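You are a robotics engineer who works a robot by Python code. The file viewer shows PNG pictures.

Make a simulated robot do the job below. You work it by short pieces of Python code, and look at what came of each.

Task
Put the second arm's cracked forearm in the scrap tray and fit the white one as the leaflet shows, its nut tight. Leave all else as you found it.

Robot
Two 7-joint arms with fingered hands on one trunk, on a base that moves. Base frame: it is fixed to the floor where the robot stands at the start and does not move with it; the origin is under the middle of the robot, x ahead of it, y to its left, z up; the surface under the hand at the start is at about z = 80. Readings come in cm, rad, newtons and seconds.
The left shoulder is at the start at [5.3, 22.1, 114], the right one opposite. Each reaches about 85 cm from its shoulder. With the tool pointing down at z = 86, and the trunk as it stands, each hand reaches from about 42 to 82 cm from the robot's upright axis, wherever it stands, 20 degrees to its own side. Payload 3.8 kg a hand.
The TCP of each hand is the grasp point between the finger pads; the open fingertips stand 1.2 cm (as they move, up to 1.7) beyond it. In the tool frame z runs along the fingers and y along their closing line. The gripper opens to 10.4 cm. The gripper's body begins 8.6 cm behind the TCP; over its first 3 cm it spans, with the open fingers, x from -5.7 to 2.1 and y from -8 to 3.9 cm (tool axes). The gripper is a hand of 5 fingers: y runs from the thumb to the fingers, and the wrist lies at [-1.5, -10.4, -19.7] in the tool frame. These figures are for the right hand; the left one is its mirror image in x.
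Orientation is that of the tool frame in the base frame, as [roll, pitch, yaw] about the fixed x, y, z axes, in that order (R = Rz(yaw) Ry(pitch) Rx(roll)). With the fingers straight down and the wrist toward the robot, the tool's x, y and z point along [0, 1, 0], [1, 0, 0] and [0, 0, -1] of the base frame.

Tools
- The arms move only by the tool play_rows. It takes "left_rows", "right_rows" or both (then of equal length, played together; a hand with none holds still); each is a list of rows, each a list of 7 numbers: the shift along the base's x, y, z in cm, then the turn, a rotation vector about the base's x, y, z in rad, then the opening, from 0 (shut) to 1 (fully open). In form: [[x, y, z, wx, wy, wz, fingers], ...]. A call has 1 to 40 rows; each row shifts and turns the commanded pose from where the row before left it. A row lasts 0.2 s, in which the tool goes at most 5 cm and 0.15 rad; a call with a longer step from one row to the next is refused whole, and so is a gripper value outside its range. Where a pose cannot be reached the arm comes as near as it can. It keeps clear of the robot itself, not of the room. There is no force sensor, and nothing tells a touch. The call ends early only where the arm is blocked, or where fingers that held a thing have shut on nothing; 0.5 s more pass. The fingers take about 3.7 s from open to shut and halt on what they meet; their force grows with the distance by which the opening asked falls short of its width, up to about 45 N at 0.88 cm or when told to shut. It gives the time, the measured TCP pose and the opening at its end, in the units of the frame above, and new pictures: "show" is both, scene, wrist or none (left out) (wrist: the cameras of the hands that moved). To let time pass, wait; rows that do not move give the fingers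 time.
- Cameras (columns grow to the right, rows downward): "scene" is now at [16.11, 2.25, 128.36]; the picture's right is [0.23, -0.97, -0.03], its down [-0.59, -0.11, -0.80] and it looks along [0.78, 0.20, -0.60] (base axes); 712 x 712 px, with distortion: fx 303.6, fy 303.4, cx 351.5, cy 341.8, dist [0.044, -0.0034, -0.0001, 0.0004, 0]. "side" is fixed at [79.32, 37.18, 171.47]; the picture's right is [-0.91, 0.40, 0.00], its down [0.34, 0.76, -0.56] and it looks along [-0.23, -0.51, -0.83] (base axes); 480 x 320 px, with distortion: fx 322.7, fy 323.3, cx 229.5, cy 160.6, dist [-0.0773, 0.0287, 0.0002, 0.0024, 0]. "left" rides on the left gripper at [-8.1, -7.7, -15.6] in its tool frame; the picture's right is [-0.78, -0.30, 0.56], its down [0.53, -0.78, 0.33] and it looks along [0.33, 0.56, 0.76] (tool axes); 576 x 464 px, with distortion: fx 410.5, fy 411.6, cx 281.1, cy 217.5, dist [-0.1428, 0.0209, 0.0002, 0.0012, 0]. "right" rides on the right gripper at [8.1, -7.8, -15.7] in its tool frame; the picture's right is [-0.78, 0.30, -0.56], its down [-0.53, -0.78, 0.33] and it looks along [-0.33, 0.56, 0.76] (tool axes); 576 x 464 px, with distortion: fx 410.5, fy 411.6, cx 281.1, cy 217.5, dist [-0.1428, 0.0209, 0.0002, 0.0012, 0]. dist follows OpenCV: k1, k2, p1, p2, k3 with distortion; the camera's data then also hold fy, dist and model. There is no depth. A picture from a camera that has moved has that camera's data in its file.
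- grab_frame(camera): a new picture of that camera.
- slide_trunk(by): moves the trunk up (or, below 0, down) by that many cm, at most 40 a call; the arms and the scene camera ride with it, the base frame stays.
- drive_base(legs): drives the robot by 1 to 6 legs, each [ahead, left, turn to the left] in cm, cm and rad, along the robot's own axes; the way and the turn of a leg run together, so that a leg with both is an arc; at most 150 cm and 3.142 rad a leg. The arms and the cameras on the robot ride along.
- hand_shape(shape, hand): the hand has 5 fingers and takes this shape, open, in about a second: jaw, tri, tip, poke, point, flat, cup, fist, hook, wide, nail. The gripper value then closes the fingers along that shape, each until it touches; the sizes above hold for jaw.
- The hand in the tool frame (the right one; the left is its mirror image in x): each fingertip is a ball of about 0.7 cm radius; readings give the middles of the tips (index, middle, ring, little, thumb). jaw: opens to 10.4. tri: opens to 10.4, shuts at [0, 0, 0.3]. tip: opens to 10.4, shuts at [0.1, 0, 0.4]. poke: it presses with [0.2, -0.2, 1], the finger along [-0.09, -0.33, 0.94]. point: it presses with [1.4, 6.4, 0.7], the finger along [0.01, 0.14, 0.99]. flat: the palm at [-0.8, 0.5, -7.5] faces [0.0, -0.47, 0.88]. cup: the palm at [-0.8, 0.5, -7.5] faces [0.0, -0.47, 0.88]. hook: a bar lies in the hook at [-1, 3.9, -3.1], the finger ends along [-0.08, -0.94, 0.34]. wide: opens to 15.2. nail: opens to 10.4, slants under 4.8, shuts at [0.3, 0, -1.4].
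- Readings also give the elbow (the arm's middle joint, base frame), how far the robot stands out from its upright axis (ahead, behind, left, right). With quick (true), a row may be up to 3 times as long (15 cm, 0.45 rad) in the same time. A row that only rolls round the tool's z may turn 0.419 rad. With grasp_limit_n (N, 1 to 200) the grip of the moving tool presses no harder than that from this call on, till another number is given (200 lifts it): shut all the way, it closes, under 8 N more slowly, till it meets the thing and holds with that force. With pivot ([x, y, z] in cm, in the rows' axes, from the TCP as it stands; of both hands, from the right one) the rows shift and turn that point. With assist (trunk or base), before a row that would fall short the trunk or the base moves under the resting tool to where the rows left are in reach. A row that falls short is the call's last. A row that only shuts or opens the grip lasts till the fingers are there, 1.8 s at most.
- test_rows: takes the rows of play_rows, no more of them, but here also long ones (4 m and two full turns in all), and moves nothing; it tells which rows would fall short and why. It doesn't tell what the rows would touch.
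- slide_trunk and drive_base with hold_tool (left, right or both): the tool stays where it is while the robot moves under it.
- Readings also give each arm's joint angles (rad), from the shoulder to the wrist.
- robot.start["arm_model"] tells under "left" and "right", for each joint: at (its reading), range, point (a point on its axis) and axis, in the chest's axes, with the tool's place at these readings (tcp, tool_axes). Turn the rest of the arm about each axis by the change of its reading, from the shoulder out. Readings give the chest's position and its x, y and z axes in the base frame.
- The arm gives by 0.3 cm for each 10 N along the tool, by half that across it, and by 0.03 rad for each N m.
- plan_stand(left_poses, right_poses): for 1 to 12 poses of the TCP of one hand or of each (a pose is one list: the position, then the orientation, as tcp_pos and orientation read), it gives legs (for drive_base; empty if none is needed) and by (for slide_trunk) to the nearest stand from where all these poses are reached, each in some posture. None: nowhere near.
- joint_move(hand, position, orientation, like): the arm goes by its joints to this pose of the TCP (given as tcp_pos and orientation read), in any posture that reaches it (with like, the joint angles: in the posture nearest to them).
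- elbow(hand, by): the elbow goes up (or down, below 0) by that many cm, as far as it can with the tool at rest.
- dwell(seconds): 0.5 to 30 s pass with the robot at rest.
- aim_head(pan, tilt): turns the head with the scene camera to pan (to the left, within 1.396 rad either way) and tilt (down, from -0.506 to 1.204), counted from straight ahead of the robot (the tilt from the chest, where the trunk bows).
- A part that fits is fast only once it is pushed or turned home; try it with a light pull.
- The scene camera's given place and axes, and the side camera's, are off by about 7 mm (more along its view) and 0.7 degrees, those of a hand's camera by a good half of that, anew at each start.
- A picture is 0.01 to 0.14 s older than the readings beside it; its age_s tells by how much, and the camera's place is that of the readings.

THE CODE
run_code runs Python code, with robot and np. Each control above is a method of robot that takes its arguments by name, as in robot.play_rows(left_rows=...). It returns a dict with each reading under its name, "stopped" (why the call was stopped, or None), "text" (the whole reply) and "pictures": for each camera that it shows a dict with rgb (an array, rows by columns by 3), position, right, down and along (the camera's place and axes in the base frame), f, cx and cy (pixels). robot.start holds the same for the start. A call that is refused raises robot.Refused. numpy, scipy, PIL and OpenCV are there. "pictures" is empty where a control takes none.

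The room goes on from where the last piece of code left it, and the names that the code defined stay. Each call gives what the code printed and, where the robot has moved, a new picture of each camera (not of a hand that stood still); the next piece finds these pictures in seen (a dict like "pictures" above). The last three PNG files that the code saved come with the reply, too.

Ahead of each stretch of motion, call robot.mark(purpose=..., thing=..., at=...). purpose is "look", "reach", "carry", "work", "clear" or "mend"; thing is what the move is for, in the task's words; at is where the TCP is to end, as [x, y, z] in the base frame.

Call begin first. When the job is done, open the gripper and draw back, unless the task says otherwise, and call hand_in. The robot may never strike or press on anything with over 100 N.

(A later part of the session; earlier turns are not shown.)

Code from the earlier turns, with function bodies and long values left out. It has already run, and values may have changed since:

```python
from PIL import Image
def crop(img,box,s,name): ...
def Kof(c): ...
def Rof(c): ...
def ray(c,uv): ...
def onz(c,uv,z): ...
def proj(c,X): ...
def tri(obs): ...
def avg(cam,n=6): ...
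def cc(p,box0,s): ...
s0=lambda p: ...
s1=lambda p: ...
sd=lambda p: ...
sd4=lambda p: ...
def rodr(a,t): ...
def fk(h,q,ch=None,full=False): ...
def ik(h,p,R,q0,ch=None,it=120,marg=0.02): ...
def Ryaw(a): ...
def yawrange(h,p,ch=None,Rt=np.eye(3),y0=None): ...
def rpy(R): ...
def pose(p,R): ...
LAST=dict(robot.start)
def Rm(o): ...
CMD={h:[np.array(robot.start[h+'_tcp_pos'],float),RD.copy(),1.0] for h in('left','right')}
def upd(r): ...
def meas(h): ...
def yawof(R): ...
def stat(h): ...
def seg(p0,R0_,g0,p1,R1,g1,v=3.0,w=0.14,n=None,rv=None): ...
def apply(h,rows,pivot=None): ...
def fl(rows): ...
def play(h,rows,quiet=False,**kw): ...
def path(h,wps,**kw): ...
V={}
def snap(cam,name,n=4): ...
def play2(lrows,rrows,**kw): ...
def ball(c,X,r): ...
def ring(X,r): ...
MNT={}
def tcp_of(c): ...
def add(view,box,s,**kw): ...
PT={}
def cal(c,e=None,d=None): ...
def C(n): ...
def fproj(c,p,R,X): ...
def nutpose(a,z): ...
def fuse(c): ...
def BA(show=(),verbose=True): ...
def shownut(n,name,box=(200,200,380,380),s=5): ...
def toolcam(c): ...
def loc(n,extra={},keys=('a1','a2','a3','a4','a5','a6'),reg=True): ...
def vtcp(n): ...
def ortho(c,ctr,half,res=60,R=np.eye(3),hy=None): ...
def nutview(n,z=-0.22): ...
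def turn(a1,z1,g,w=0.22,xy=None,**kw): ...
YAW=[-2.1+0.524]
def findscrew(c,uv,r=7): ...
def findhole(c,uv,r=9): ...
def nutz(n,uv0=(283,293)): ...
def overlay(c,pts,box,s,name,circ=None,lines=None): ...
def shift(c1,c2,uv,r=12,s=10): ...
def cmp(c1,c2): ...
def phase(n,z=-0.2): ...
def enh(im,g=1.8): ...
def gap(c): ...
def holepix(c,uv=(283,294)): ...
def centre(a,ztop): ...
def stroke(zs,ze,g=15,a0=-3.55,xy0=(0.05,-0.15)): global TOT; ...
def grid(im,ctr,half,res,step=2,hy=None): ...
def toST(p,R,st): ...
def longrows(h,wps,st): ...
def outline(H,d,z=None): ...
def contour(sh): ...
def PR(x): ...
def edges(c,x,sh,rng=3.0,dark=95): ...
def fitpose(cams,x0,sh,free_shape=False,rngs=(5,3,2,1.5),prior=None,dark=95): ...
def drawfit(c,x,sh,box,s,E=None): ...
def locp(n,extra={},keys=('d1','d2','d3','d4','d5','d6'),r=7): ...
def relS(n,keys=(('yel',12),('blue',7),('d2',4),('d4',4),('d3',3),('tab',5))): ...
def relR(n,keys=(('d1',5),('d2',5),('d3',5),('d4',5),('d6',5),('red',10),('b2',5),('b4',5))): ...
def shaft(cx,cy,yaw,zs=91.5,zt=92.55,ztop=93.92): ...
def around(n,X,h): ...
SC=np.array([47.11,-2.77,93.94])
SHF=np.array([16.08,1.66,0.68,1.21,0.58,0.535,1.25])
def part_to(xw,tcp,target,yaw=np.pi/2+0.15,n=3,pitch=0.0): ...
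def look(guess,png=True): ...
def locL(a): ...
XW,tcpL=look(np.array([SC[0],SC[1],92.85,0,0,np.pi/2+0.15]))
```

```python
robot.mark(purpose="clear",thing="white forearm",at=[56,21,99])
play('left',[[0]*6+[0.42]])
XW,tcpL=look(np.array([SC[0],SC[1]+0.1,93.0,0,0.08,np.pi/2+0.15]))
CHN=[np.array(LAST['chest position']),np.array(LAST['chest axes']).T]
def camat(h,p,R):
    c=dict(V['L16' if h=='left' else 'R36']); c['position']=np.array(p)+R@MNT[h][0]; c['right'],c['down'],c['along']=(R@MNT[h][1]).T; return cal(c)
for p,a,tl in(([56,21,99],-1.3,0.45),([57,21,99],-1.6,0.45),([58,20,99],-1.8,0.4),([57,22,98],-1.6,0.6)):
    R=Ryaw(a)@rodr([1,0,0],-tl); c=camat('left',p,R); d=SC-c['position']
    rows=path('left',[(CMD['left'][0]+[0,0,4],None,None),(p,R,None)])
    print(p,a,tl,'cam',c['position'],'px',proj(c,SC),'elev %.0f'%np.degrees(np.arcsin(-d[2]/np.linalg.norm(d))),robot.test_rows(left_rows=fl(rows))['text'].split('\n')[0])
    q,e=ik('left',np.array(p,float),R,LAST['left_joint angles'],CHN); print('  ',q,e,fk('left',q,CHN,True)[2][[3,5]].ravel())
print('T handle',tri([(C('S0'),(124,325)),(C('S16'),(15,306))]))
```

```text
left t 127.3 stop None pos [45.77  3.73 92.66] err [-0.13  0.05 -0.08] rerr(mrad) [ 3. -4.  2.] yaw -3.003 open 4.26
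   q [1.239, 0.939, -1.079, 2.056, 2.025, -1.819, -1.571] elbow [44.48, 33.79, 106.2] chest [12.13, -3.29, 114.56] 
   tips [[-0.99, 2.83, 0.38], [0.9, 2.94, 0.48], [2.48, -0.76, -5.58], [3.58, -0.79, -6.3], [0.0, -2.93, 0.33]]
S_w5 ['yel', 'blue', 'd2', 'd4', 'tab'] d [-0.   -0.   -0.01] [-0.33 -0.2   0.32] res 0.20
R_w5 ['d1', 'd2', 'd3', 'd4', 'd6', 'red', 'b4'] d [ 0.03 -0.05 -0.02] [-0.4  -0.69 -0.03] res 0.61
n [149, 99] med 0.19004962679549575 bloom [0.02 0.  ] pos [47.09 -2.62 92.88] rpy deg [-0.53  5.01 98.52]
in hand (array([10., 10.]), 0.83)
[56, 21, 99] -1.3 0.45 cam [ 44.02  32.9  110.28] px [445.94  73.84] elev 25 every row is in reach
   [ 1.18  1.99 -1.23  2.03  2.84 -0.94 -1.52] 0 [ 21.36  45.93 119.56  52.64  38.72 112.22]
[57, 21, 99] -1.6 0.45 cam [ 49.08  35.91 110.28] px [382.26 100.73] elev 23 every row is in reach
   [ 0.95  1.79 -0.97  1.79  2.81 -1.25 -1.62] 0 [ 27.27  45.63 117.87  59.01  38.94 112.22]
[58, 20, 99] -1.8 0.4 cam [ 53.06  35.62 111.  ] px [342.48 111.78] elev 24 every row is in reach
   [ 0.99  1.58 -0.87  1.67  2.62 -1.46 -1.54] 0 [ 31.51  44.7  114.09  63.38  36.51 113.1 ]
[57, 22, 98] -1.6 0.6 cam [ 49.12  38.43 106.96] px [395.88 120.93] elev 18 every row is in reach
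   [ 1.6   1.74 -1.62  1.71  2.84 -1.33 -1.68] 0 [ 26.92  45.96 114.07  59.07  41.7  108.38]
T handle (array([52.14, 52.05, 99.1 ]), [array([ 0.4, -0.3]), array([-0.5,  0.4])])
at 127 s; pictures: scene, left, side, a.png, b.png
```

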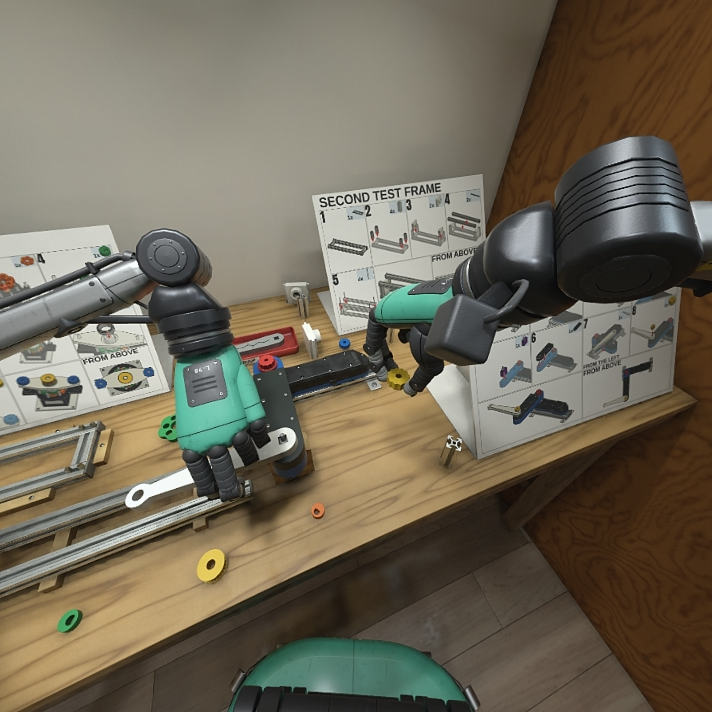

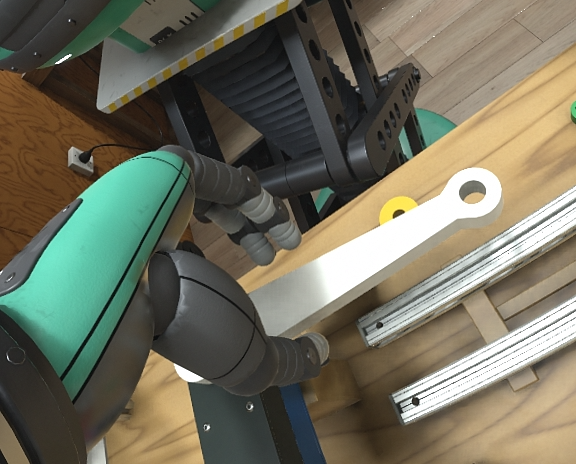

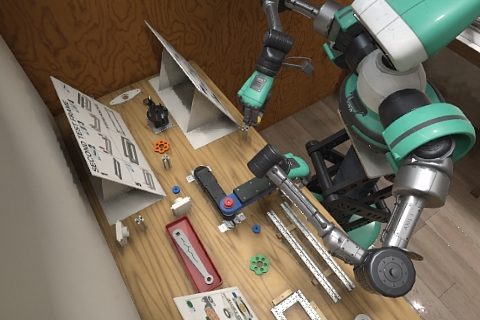

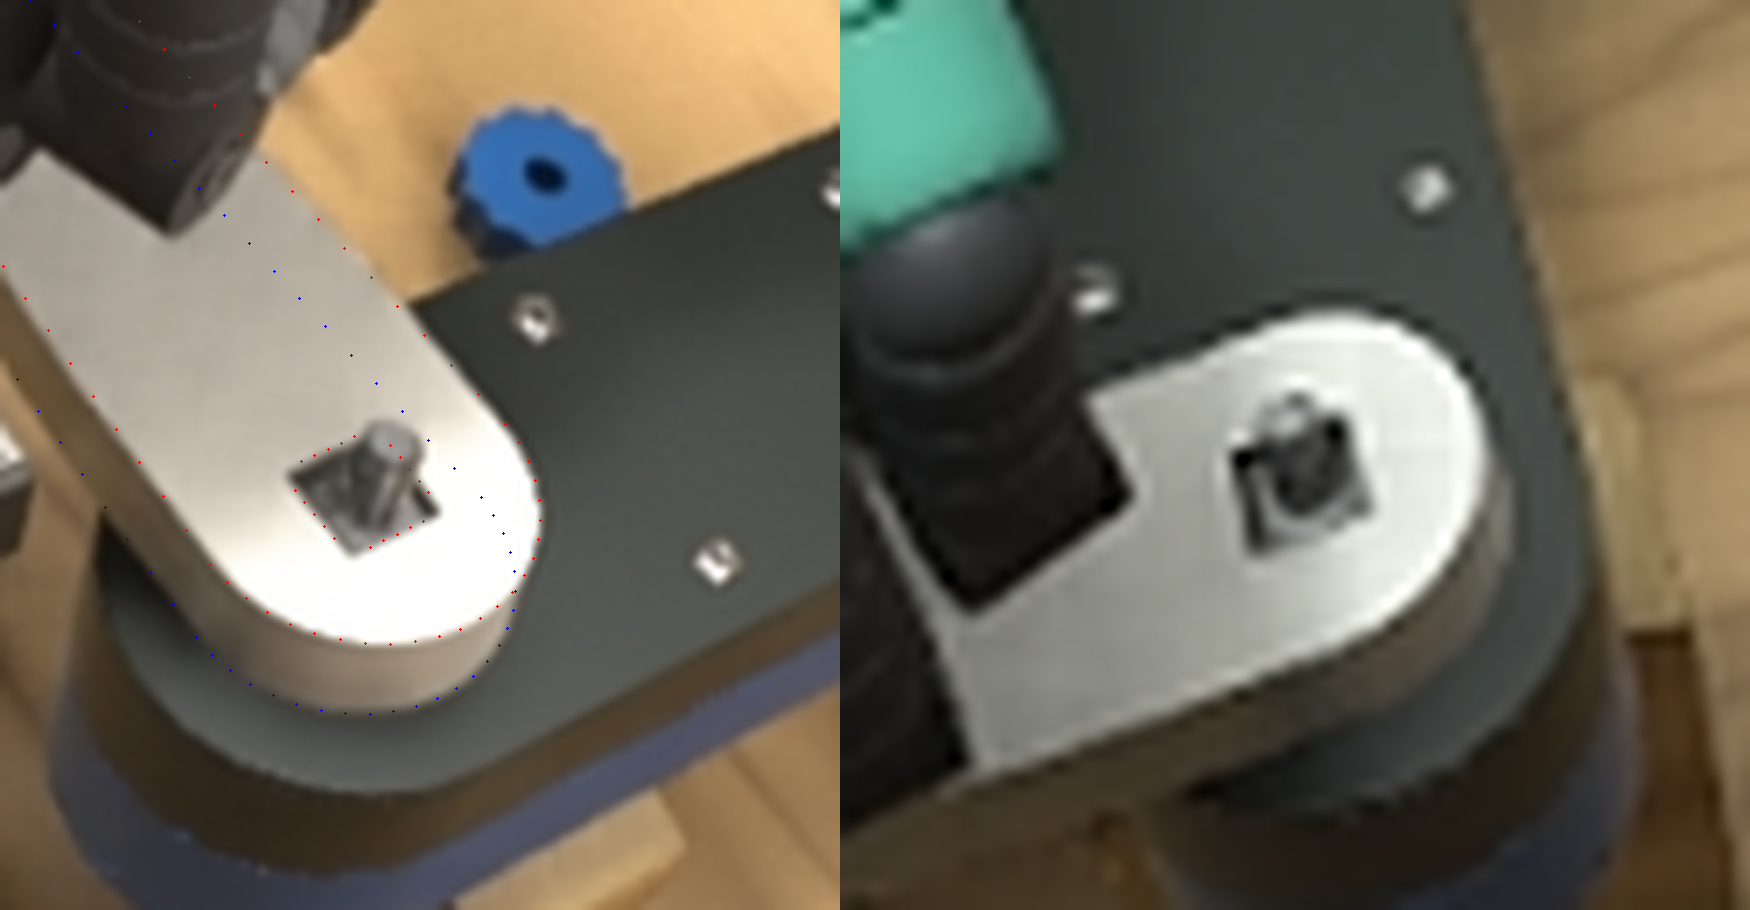

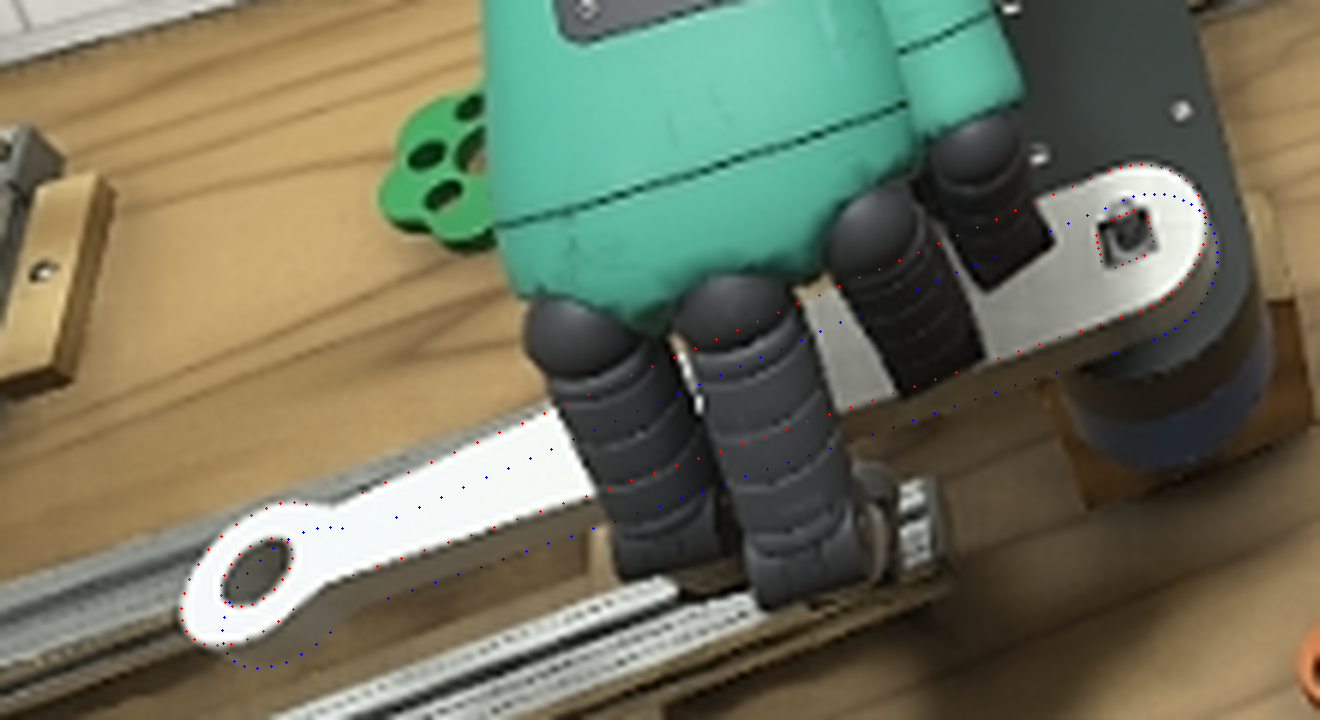

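```python
RP=Ryaw(-1.8)@rodr([1,0,0],-0.4)
rows=path('left',[(CMD['left'][0]+[0,0,3.6],None,0.45,dict(v=1.2)),([50,9,99],Ryaw(-2.6)@rodr([1,0,0],-0.1),0.6),([58,20,99.5],RP,0.8)])
t=robot.test_rows(left_rows=fl(rows)); assert 'every row' in t['text']
play('left',rows)
L17=snap('left','L17',8); S25=snap('scene','S25',8); R39=snap('right','R39',8); fuse(L17); fuse(R39); relS('S25'); relR('R39')
robot.mark(purpose="carry",thing="yellow nut onto its stud",at=[47.1,-2.7,94.6])
CMD['right'][0]=vtcp('R39')[0]
rows=path('right',[([47.15,-7,99.5],Ryaw(0.6),None),([47.12,-2.68,97.0],None,None,dict(v=1.8))],v=2.6)
t=robot.test_rows(right_rows=fl(rows+[[0,0,-2.6,0,0,0,0]]+[[0,0,0,0,0,-0.4,0]]*11+[[0,0,0,0,0,0.4,0]]*11)); print(t['text']); assert 'every row' in t['text']
play('right',rows); YAW[0]=0.6
L18=snap('left','L18',8); S26=snap('scene','S26',8); R40=snap('right','R40',8); fuse(L18); fuse(R40); relS('S26'); locp('R40'); print(holepix(R40),vtcp('R40')[0])
DK=['stud2','d1','d2','d3','d4','d5','d6','yel','red','blue2']
b=around('L17',SC,70)
Image.fromarray(np.hstack([overlay(C(n),[PT[k] for k in DK],b,6,None) for n in('L17','L18')])).save('a.png')
Image.fromarray(enh(np.hstack([overlay(C('R40'),[],(200,250,320,370),7,None),overlay(C('S26'),[],(250,400,310,460),14,None)]),1.3)).save('b.png')
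```

```text
left t 130.6 stop None pos [57.75 19.77 99.32] err [-0.25 -0.23 -0.18] rerr(mrad) [-2.  4. -1.] yaw -1.800 open 8.45
   q [1.052, 1.585, -0.927, 1.676, 2.623, -1.459, -1.531] elbow [31.27, 44.42, 114.36] chest [12.14, -3.33, 114.61] 
   tips [[-0.83, 4.86, 0.51], [0.79, 4.91, 0.35], [2.5, -0.65, -5.48], [3.55, -0.82, -6.27], [0.04, -4.83, 0.34]]
S25 ['yel', 'blue', 'd2', 'd4', 'd3', 'tab'] d [ 0. -0. -0.] [-0.1  -0.16  0.24] res 0.12
R39 ['d1', 'd2', 'd3', 'd4', 'd6', 'red', 'b4'] d [ 0.04 -0.05 -0.03] [-0.39 -0.52 -0.19] res 0.57
every row is in reach
right fingertips at the last pose, as now bent (base frame): [[47.8, -1.1, 94.0], [48.8, -2.5, 94.0], [48.1, -5.1, 101.0], [48.7, -6.1, 101.3], [45.6, -3.7, 94.1]]
right t 132.5 stop None pos [46.98 -2.83 96.89] err [-0.14 -0.15 -0.11] rerr(mrad) [ 1. -3.  0.] yaw 0.600 open 1.75
   q [1.759, 0.457, -1.511, 2.222, -2.026, 1.225, -2.147] elbow [34.47, -42.51, 115.43] chest [12.05, -3.18, 114.58] 
   tips [[0.96, 1.57, 0.39], [-0.76, 1.45, 0.38], [-2.52, -0.53, -6.56], [-3.69, -0.58, -7.01], [0.07, -1.74, 0.19]]
S26 ['yel'] d [ 0.   -0.01 -0.  ] [-0.21  0.01 -0.06] res 0.03
R40 ['d5'] d [-0.04  0.09 -0.03] [1.06 0.76 0.7 ] res 0.17
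(array([283.75, 291.24]), array([10.8, 14. ])) [47.01 -2.76 97.  ]
at 132 s; pictures: scene, right, left, side, a.png, b.png
```

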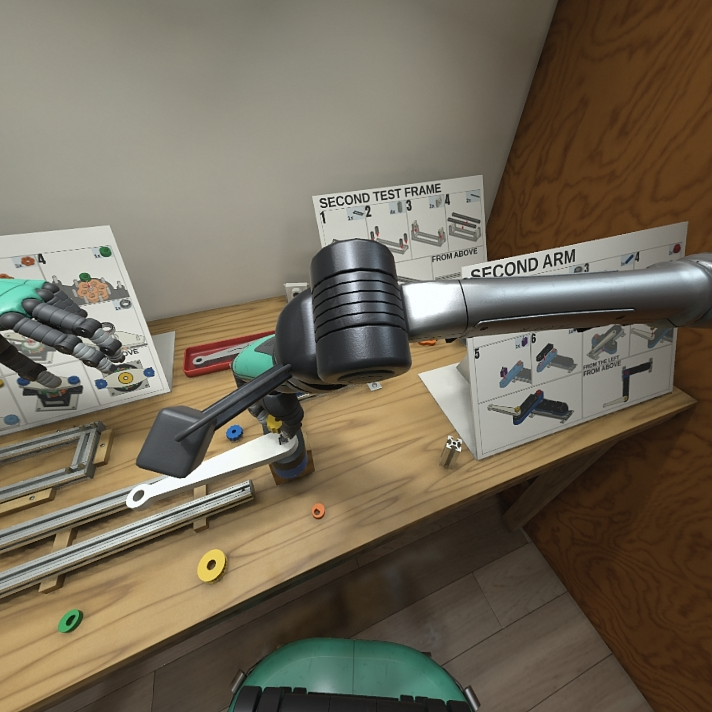

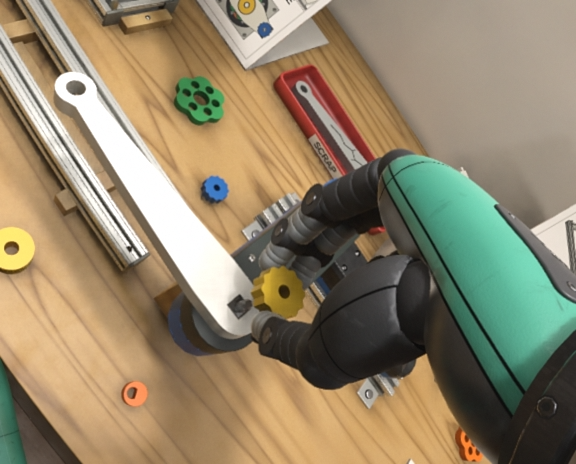

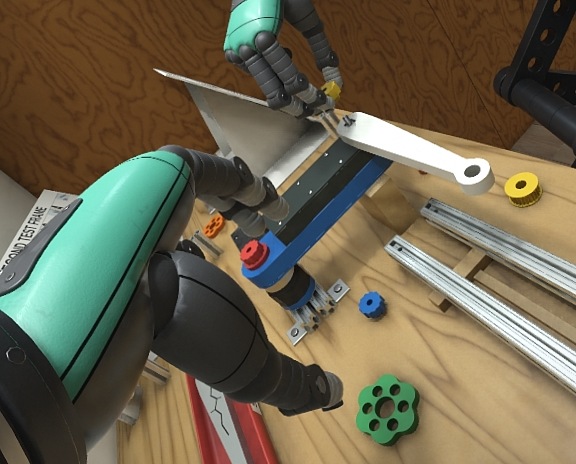

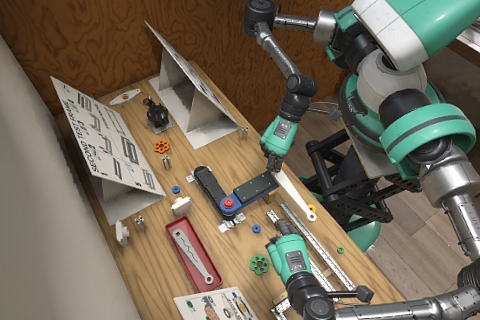

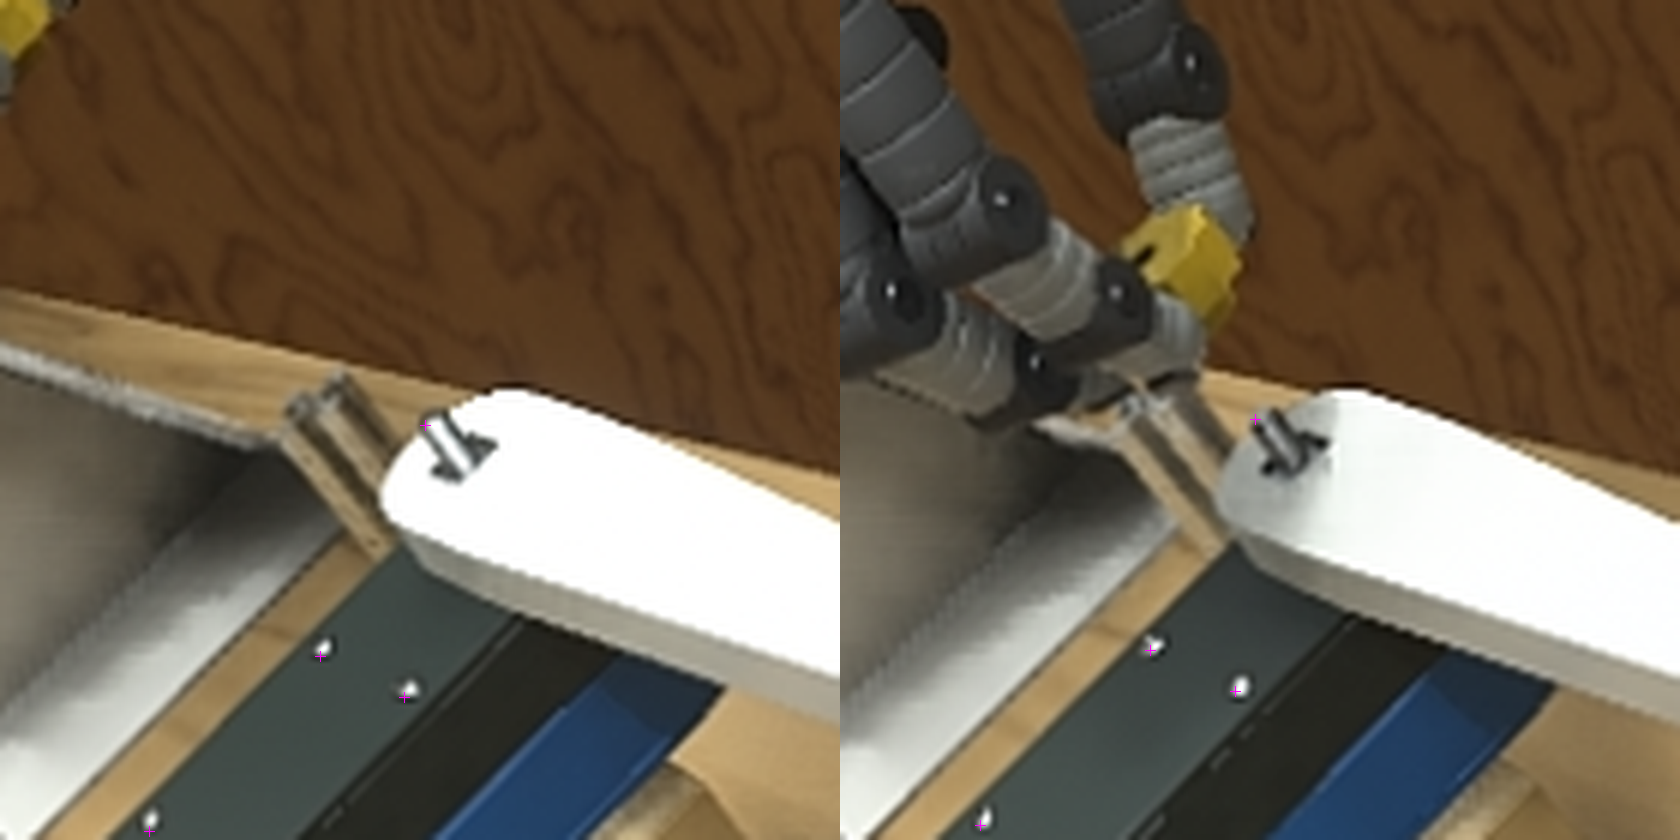

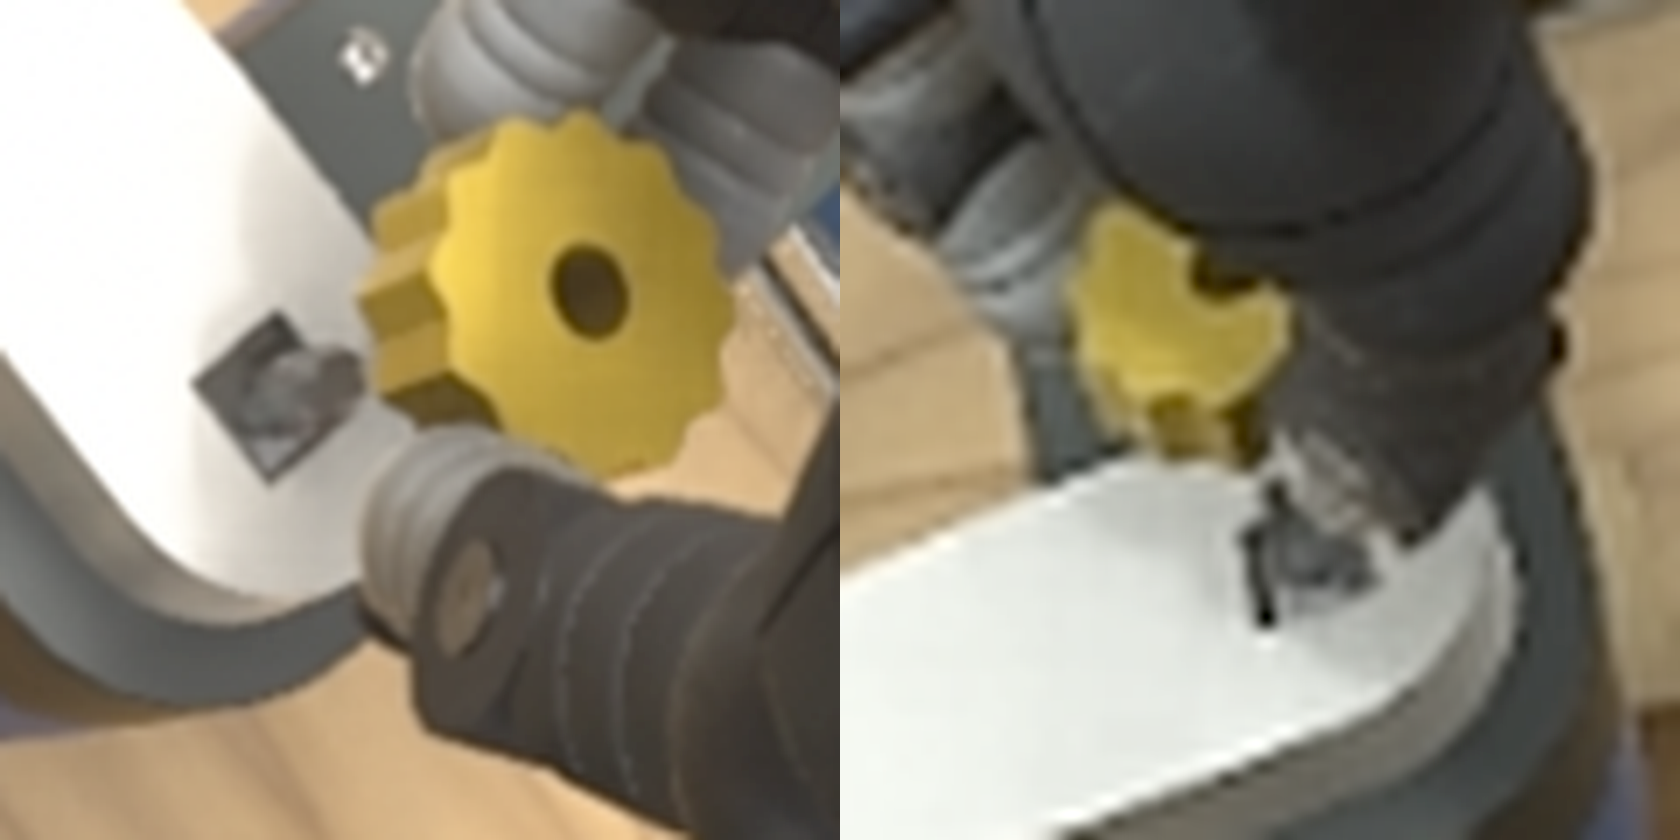

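```python
b=around('L17',SC,70); B0=b[:2]
locp('L17',{'d6':cc((323,649),B0,6),'d5':cc((409,689),B0,6),'d4':cc((151,819),B0,6)},keys=())
def relL(n,keys=(('d5',4),('d6',4),('d3',4),('d4',4),('red',10),('blue2',10),('yel',14),('green',14))):
    ob={}
    for k,r in keys:
        uv=proj(C('L17'),PT[k]); s,m=shift(L17,V[n],uv,r,6)
        if m>0.85: ob[k]=uv+s
    locp(n,ob,keys=())
relL('L18')
overlay(C('R40'),[PT[k] for k in DK+['green','b3','b4']],(0,60,400,400),3.5,'a.png')
Image.fromarray(enh(np.hstack([overlay(C('R39'),[SC],(80,100,140,160),10,None),overlay(C('S25'),[SC],(268,422,298,452),20,None),overlay(C('L17'),[SC],(330,100,370,140),15,None)]),1.0)).save('b.png')
```

```text
L17 ['d6', 'd5', 'd4'] d [ 0.07  0.01 -0.03] [ 0.89 -0.44  1.68] res 0.64
L18 ['d5', 'd6', 'd3', 'd4', 'red', 'blue2', 'yel', 'green'] d [ 0.04 -0.02 -0.02] [-0.07 -0.71  1.11] res 0.30
at 132 s; pictures: a.png, b.png
```

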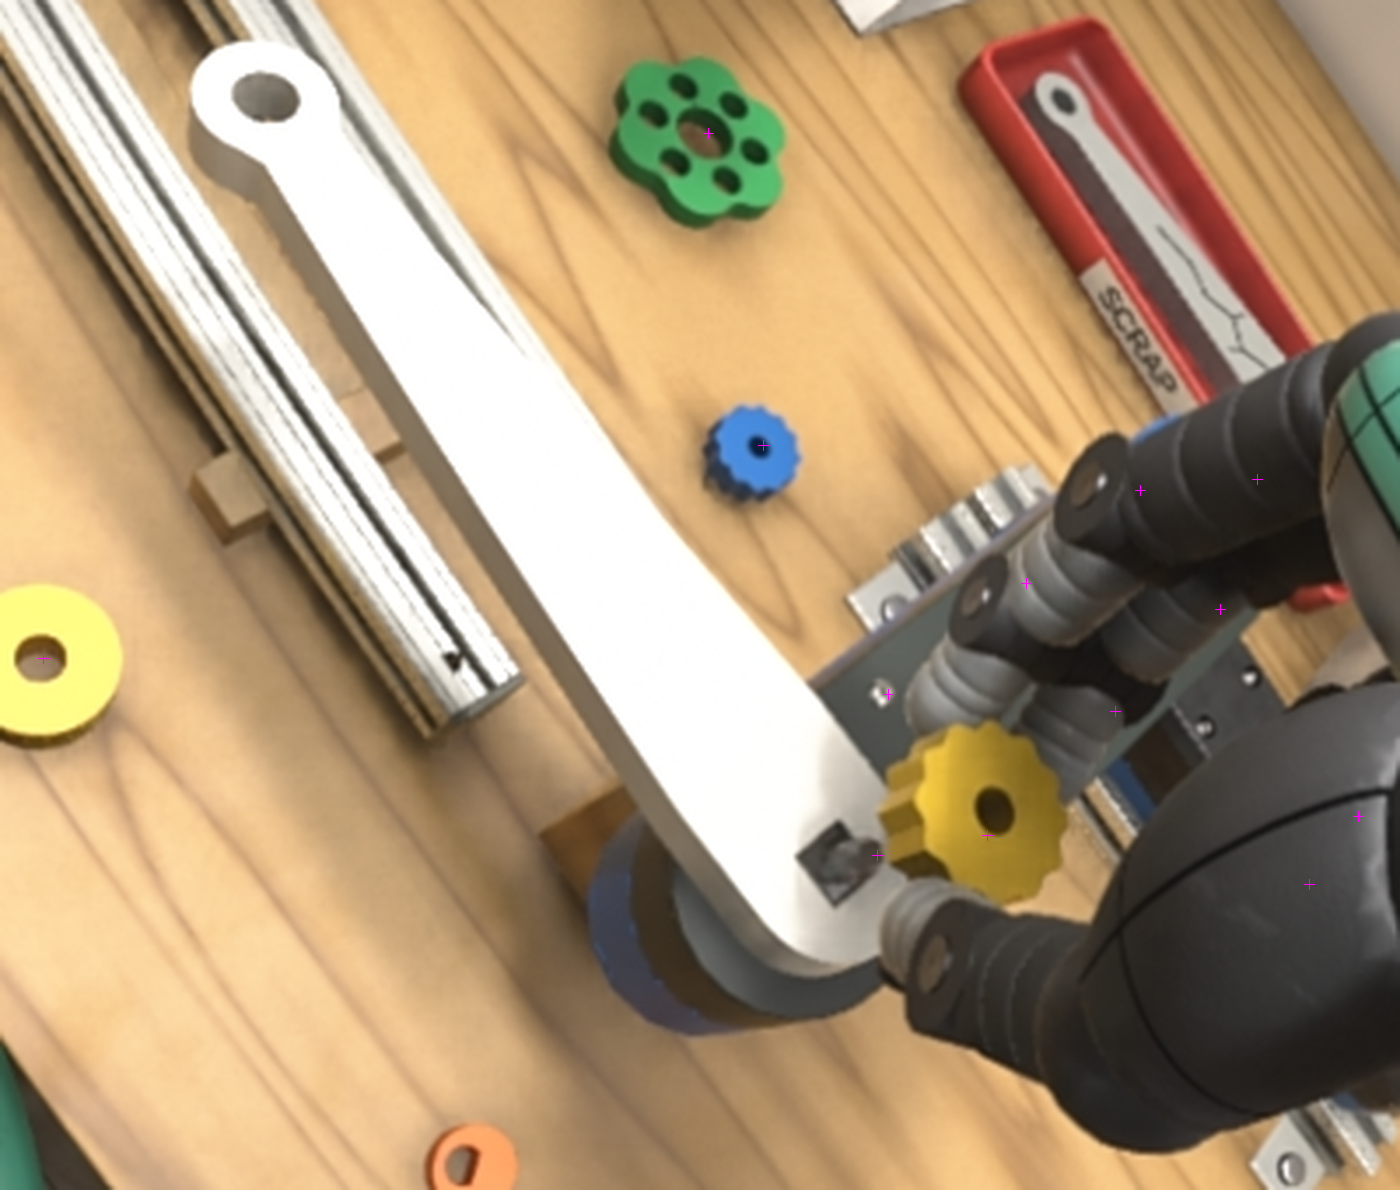

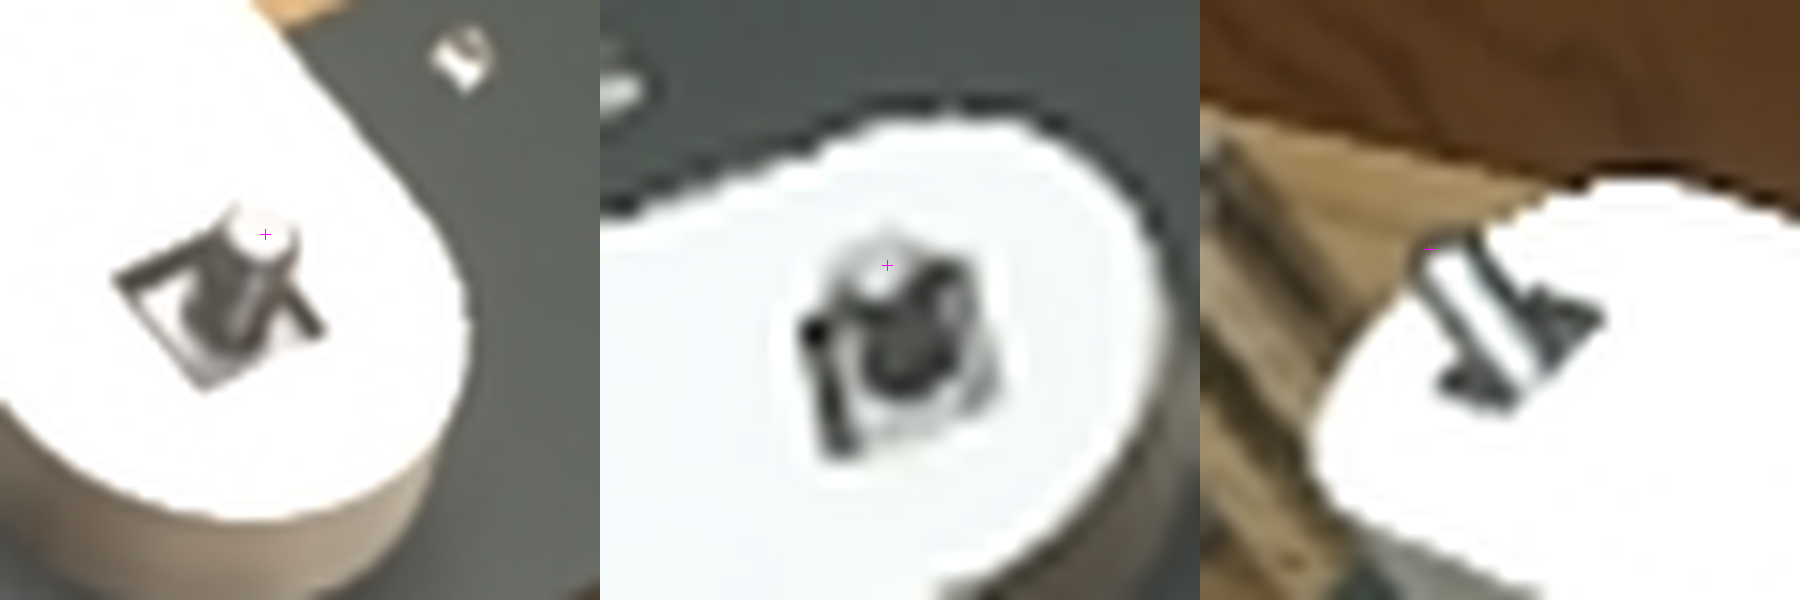

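```python
locp('R40',{'green':cc((705,133),(0,60),3.5),'blue2':cc((759,446),(0,60),3.5),'yel':cc((41,658),(0,60),3.5),'d5':cc((881,692),(0,60),3.5),'b1':cc((1250,678),(0,60),3.5),'b2':cc((1205,727),(0,60),3.5)},keys=())
s1_=tri([(C('R39'),cc((261,231),(80,100),10)),(C('S25'),cc((277,272),(268,422),20)),(C('L17'),cc((241,248),(330,100),15))]); print('stud',s1_)
s2_=tri([(C('R40'),cc((336,373),(200,250),7)),(C('L18'),cc((428,418),B0,6))]); print('stud',s2_)
n1=tri([(C('R40'),holepix(R40)[0]),(C('L18'),cc((306,256),B0,6))]); print('nut',n1)
n2=tri([(C('R40'),holepix(R40)[0]),(C('L18'),cc((306,256),B0,6)),(C('S26'),cc((390,262),(250,400),14))]); print('nut',n2)
p,R=vtcp('R40'); print(p,R.T@(n1[0]-p),R[:,2])
def nutlines(T,ax=np.array([0,0,1.])):
    return [ring(T,1.27),ring(T-0.8*ax,1.27),ring(T-1.55*ax,0.7),ring(T,0.33),[T,T-3.3*ax]]
Image.fromarray(enh(np.hstack([overlay(C('R40'),[s1_[0]],(220,250,320,350),7,None,lines=nutlines(n1[0])),overlay(C('L18'),[s1_[0]],(305,70,375,140),10,None,lines=nutlines(n1[0]))]),1.3)).save('a.png')
crop(enh(L18['rgb'],1.5),(305,70,365,130),14,'b.png')
```

```text
R40 ['green', 'blue2', 'yel', 'd5', 'b1', 'b2'] d [-0.02  0.03  0.06] [0.92 0.06 1.14] res 0.44
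stud (array([47.08, -2.72, 93.92]), [array([-0.5, -0.1]), array([0.1, 0. ]), array([-0.3,  0.1])])
stud (array([47.06, -2.7 , 93.86]), [array([-1. ,  0.1]), array([-0.5,  0. ])])
nut (array([47.  , -2.76, 97.4 ]), [array([-1.1,  0.2]), array([-0.5,  0. ])])
nut (array([47.03, -2.76, 97.43]), [array([-0.3, -0.2]), array([-0.9,  0.1]), array([-0. ,  0.7])])
[47.04 -2.81 97.1 ] [ 0.07 -0.   -0.3 ] [ 0.  0. -1.]
at 132 s; pictures: a.png, b.png
```

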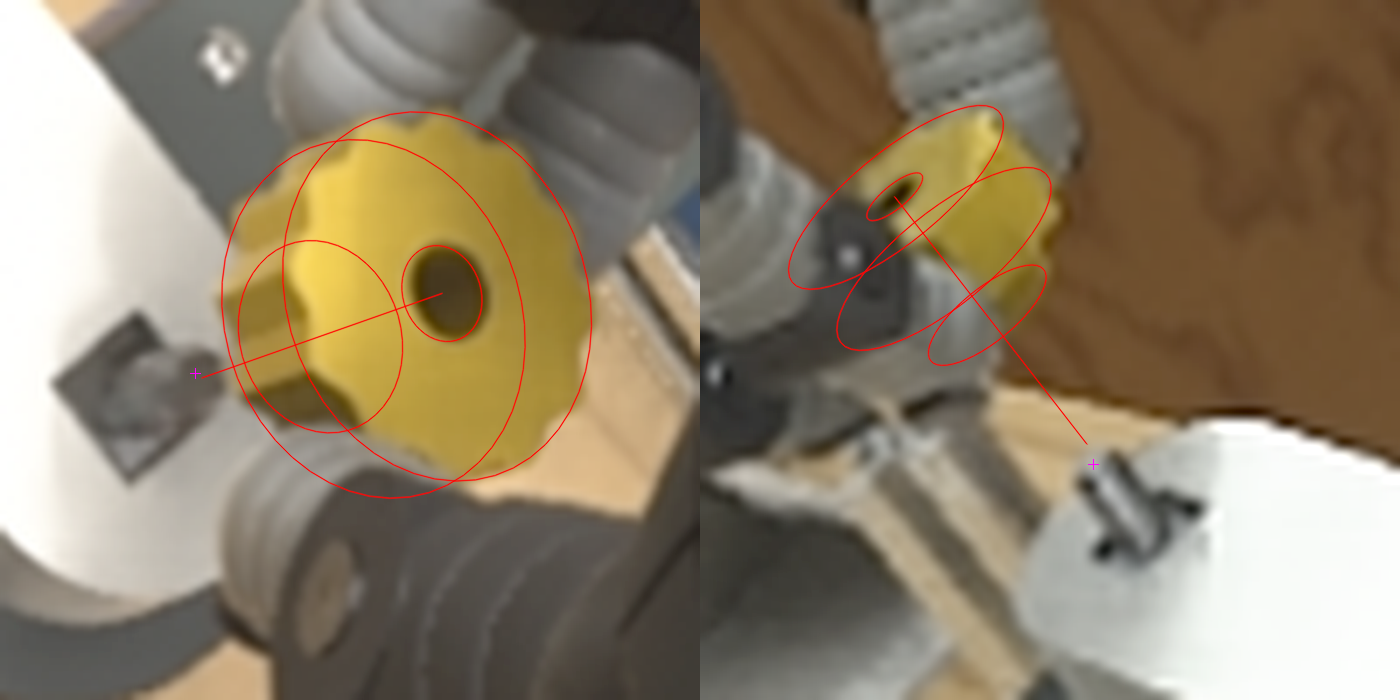

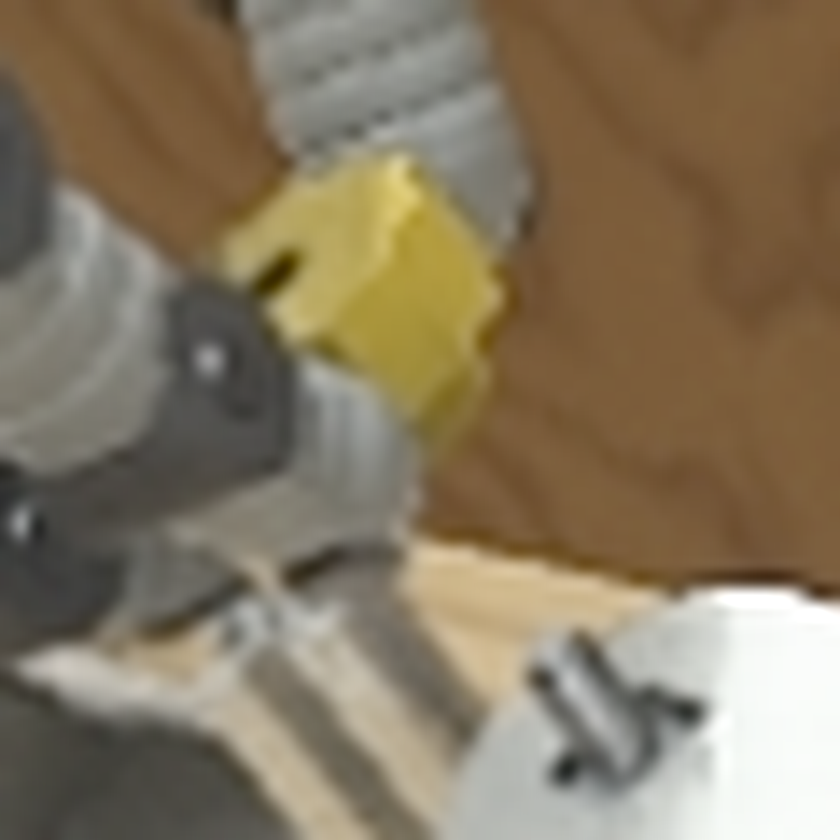

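```python
NL0=cc((306,256),B0,6); M=[0]
def relR40(n,keys=(('green',22),('blue2',14),('d5',5),('b1',4),('b2',4))):
    ob={}
    for k,r in keys:
        uv=proj(C('R40'),PT[k]); pr=proj(cal(V[n]),PT[k]); s,m=shift(R40,V[n],uv,r,int(np.abs(pr-uv).max())+5)
        if m>0.85 and np.linalg.norm(uv+s-pr)<6: ob[k]=uv+s
    locp(n,ob,keys=())
def nutlook():
    M[0]+=1; a,b,c=['%s_n%d'%(k,M[0]) for k in 'LSR']
    snap('left',a,6);snap('scene',b,4);snap('right',c,4); fuse(V[a]); fuse(V[c]); relL(a); relR40(c)
    p,R=vtcp(c); g=p+R@[0.07,0,-0.3]; pr=proj(C(a),g); s,m=shift(L18,V[a],NL0+[4,-1],7,int(np.abs(pr-NL0).max())+6)
    h=holepix(V[c])[0]; X,e=tri([(C(c),h),(C(a),NL0+s)]); print('hole',h,'match',m,'nut top',X,e,'from tcp',g)
    Image.fromarray(enh(np.hstack([overlay(C(c),[s1_[0]],(220,250,320,350),7,None,lines=nutlines(X)[3:]),overlay(C(a),[s1_[0]],(305,70,375,140),10,None)]),1.3)).save('a.png')
    return X
play('right',[[0.015,0.015,-0.42,0,0,0,0]]*4)
X=nutlook()
```

```text
right t 133.7 stop None pos [47.08 -2.64 95.43] err [-0.1  -0.02  0.11] rerr(mrad) [ 3. -3.  0.] yaw 0.600 open 1.77
   q [1.731, 0.456, -1.546, 2.222, -2.079, 1.204, -2.135] elbow [34.32, -42.68, 114.38] chest [12.04, -3.21, 114.58] 
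   tips [[0.96, 1.57, 0.39], [-0.91, 1.49, 0.42], [-2.52, -0.53, -6.56], [-3.69, -0.58, -7.01], [0.02, -1.66, 0.22]]
L_n1 ['d5', 'd6', 'd3', 'd4', 'red', 'blue2', 'yel', 'green'] d [ 0.04 -0.02 -0.01] [-0.2  -0.58  1.31] res 0.29
R_n1 ['green', 'blue2', 'b1', 'b2'] d [-0.01 -0.05  0.02] [-0.61 -0.24 -0.77] res 0.12
hole [283.24 291.25] match 0.94 nut top [47.11 -2.66 95.73] [array([-0.6,  0.1]), array([-0.3, -0. ])] from tcp [47.08 -2.66 95.77]
at 134 s; pictures: scene, right, side, a.png
```

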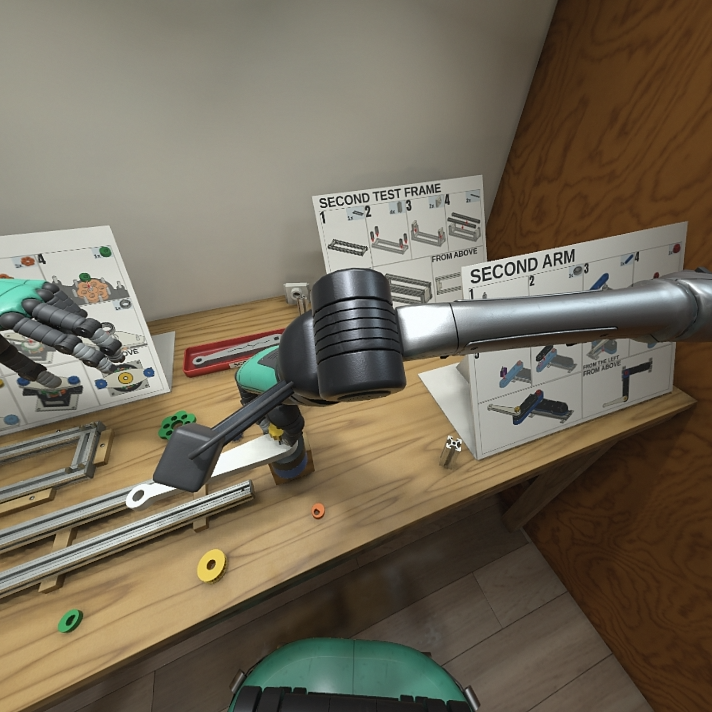

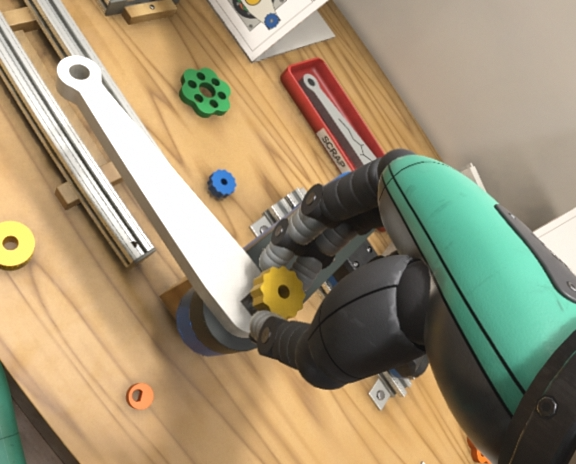

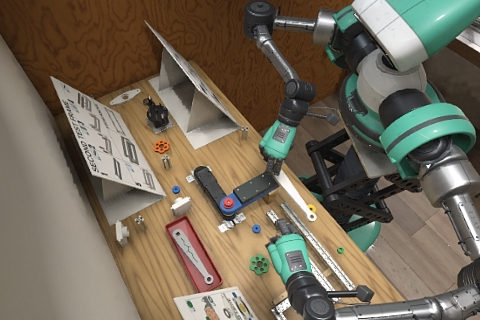

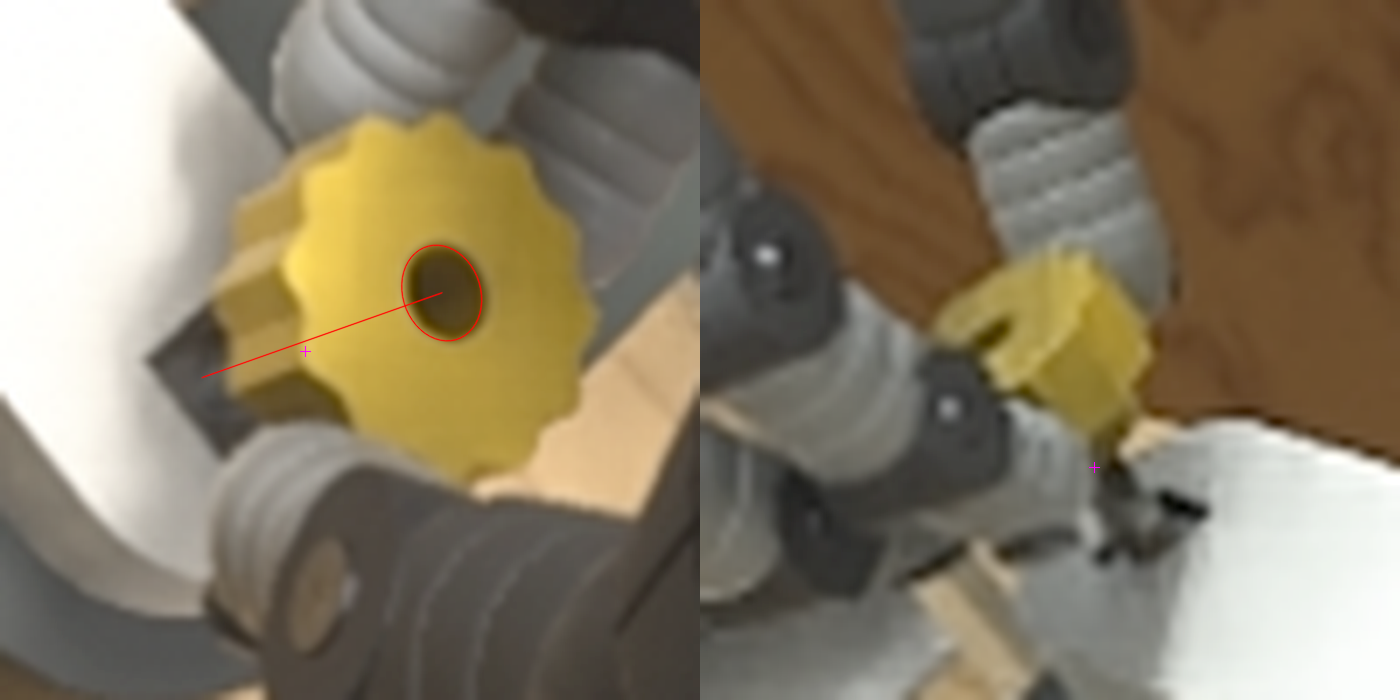

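```python
play('right',[[-0.04,-0.05,-0.1,0,0,0,0]]+[[0,0,-0.15,0,0,0,0]]*4)
X=nutlook()
```

```text
right t 135.0 stop None pos [47.12 -2.68 94.68] err [-0.02 -0.01  0.06] rerr(mrad) [ 3. -3.  0.] yaw 0.600 open 1.76
   q [1.721, 0.459, -1.56, 2.224, -2.101, 1.196, -2.129] elbow [34.09, -42.6, 113.88] chest [12.03, -3.21, 114.58] 
   tips [[0.96, 1.57, 0.39], [-0.79, 1.46, 0.4], [-2.52, -0.53, -6.56], [-3.69, -0.58, -7.01], [0.01, -1.62, 0.3]]
L_n2 ['d5', 'd6', 'd3', 'd4', 'red', 'blue2', 'yel', 'green'] d [ 0.04 -0.02 -0.02] [-0.24 -0.61  1.27] res 0.26
R_n2 ['green', 'blue2', 'b1', 'b2'] d [-0.   -0.06  0.01] [-0.51  0.02 -1.04] res 0.30
hole [283.65 291.64] match 0.93 nut top [47.06 -2.74 94.99] [array([-0.7,  0.1]), array([-0.4, -0. ])] from tcp [47.05 -2.72 94.99]
at 135 s; pictures: scene, right, side, a.png
```

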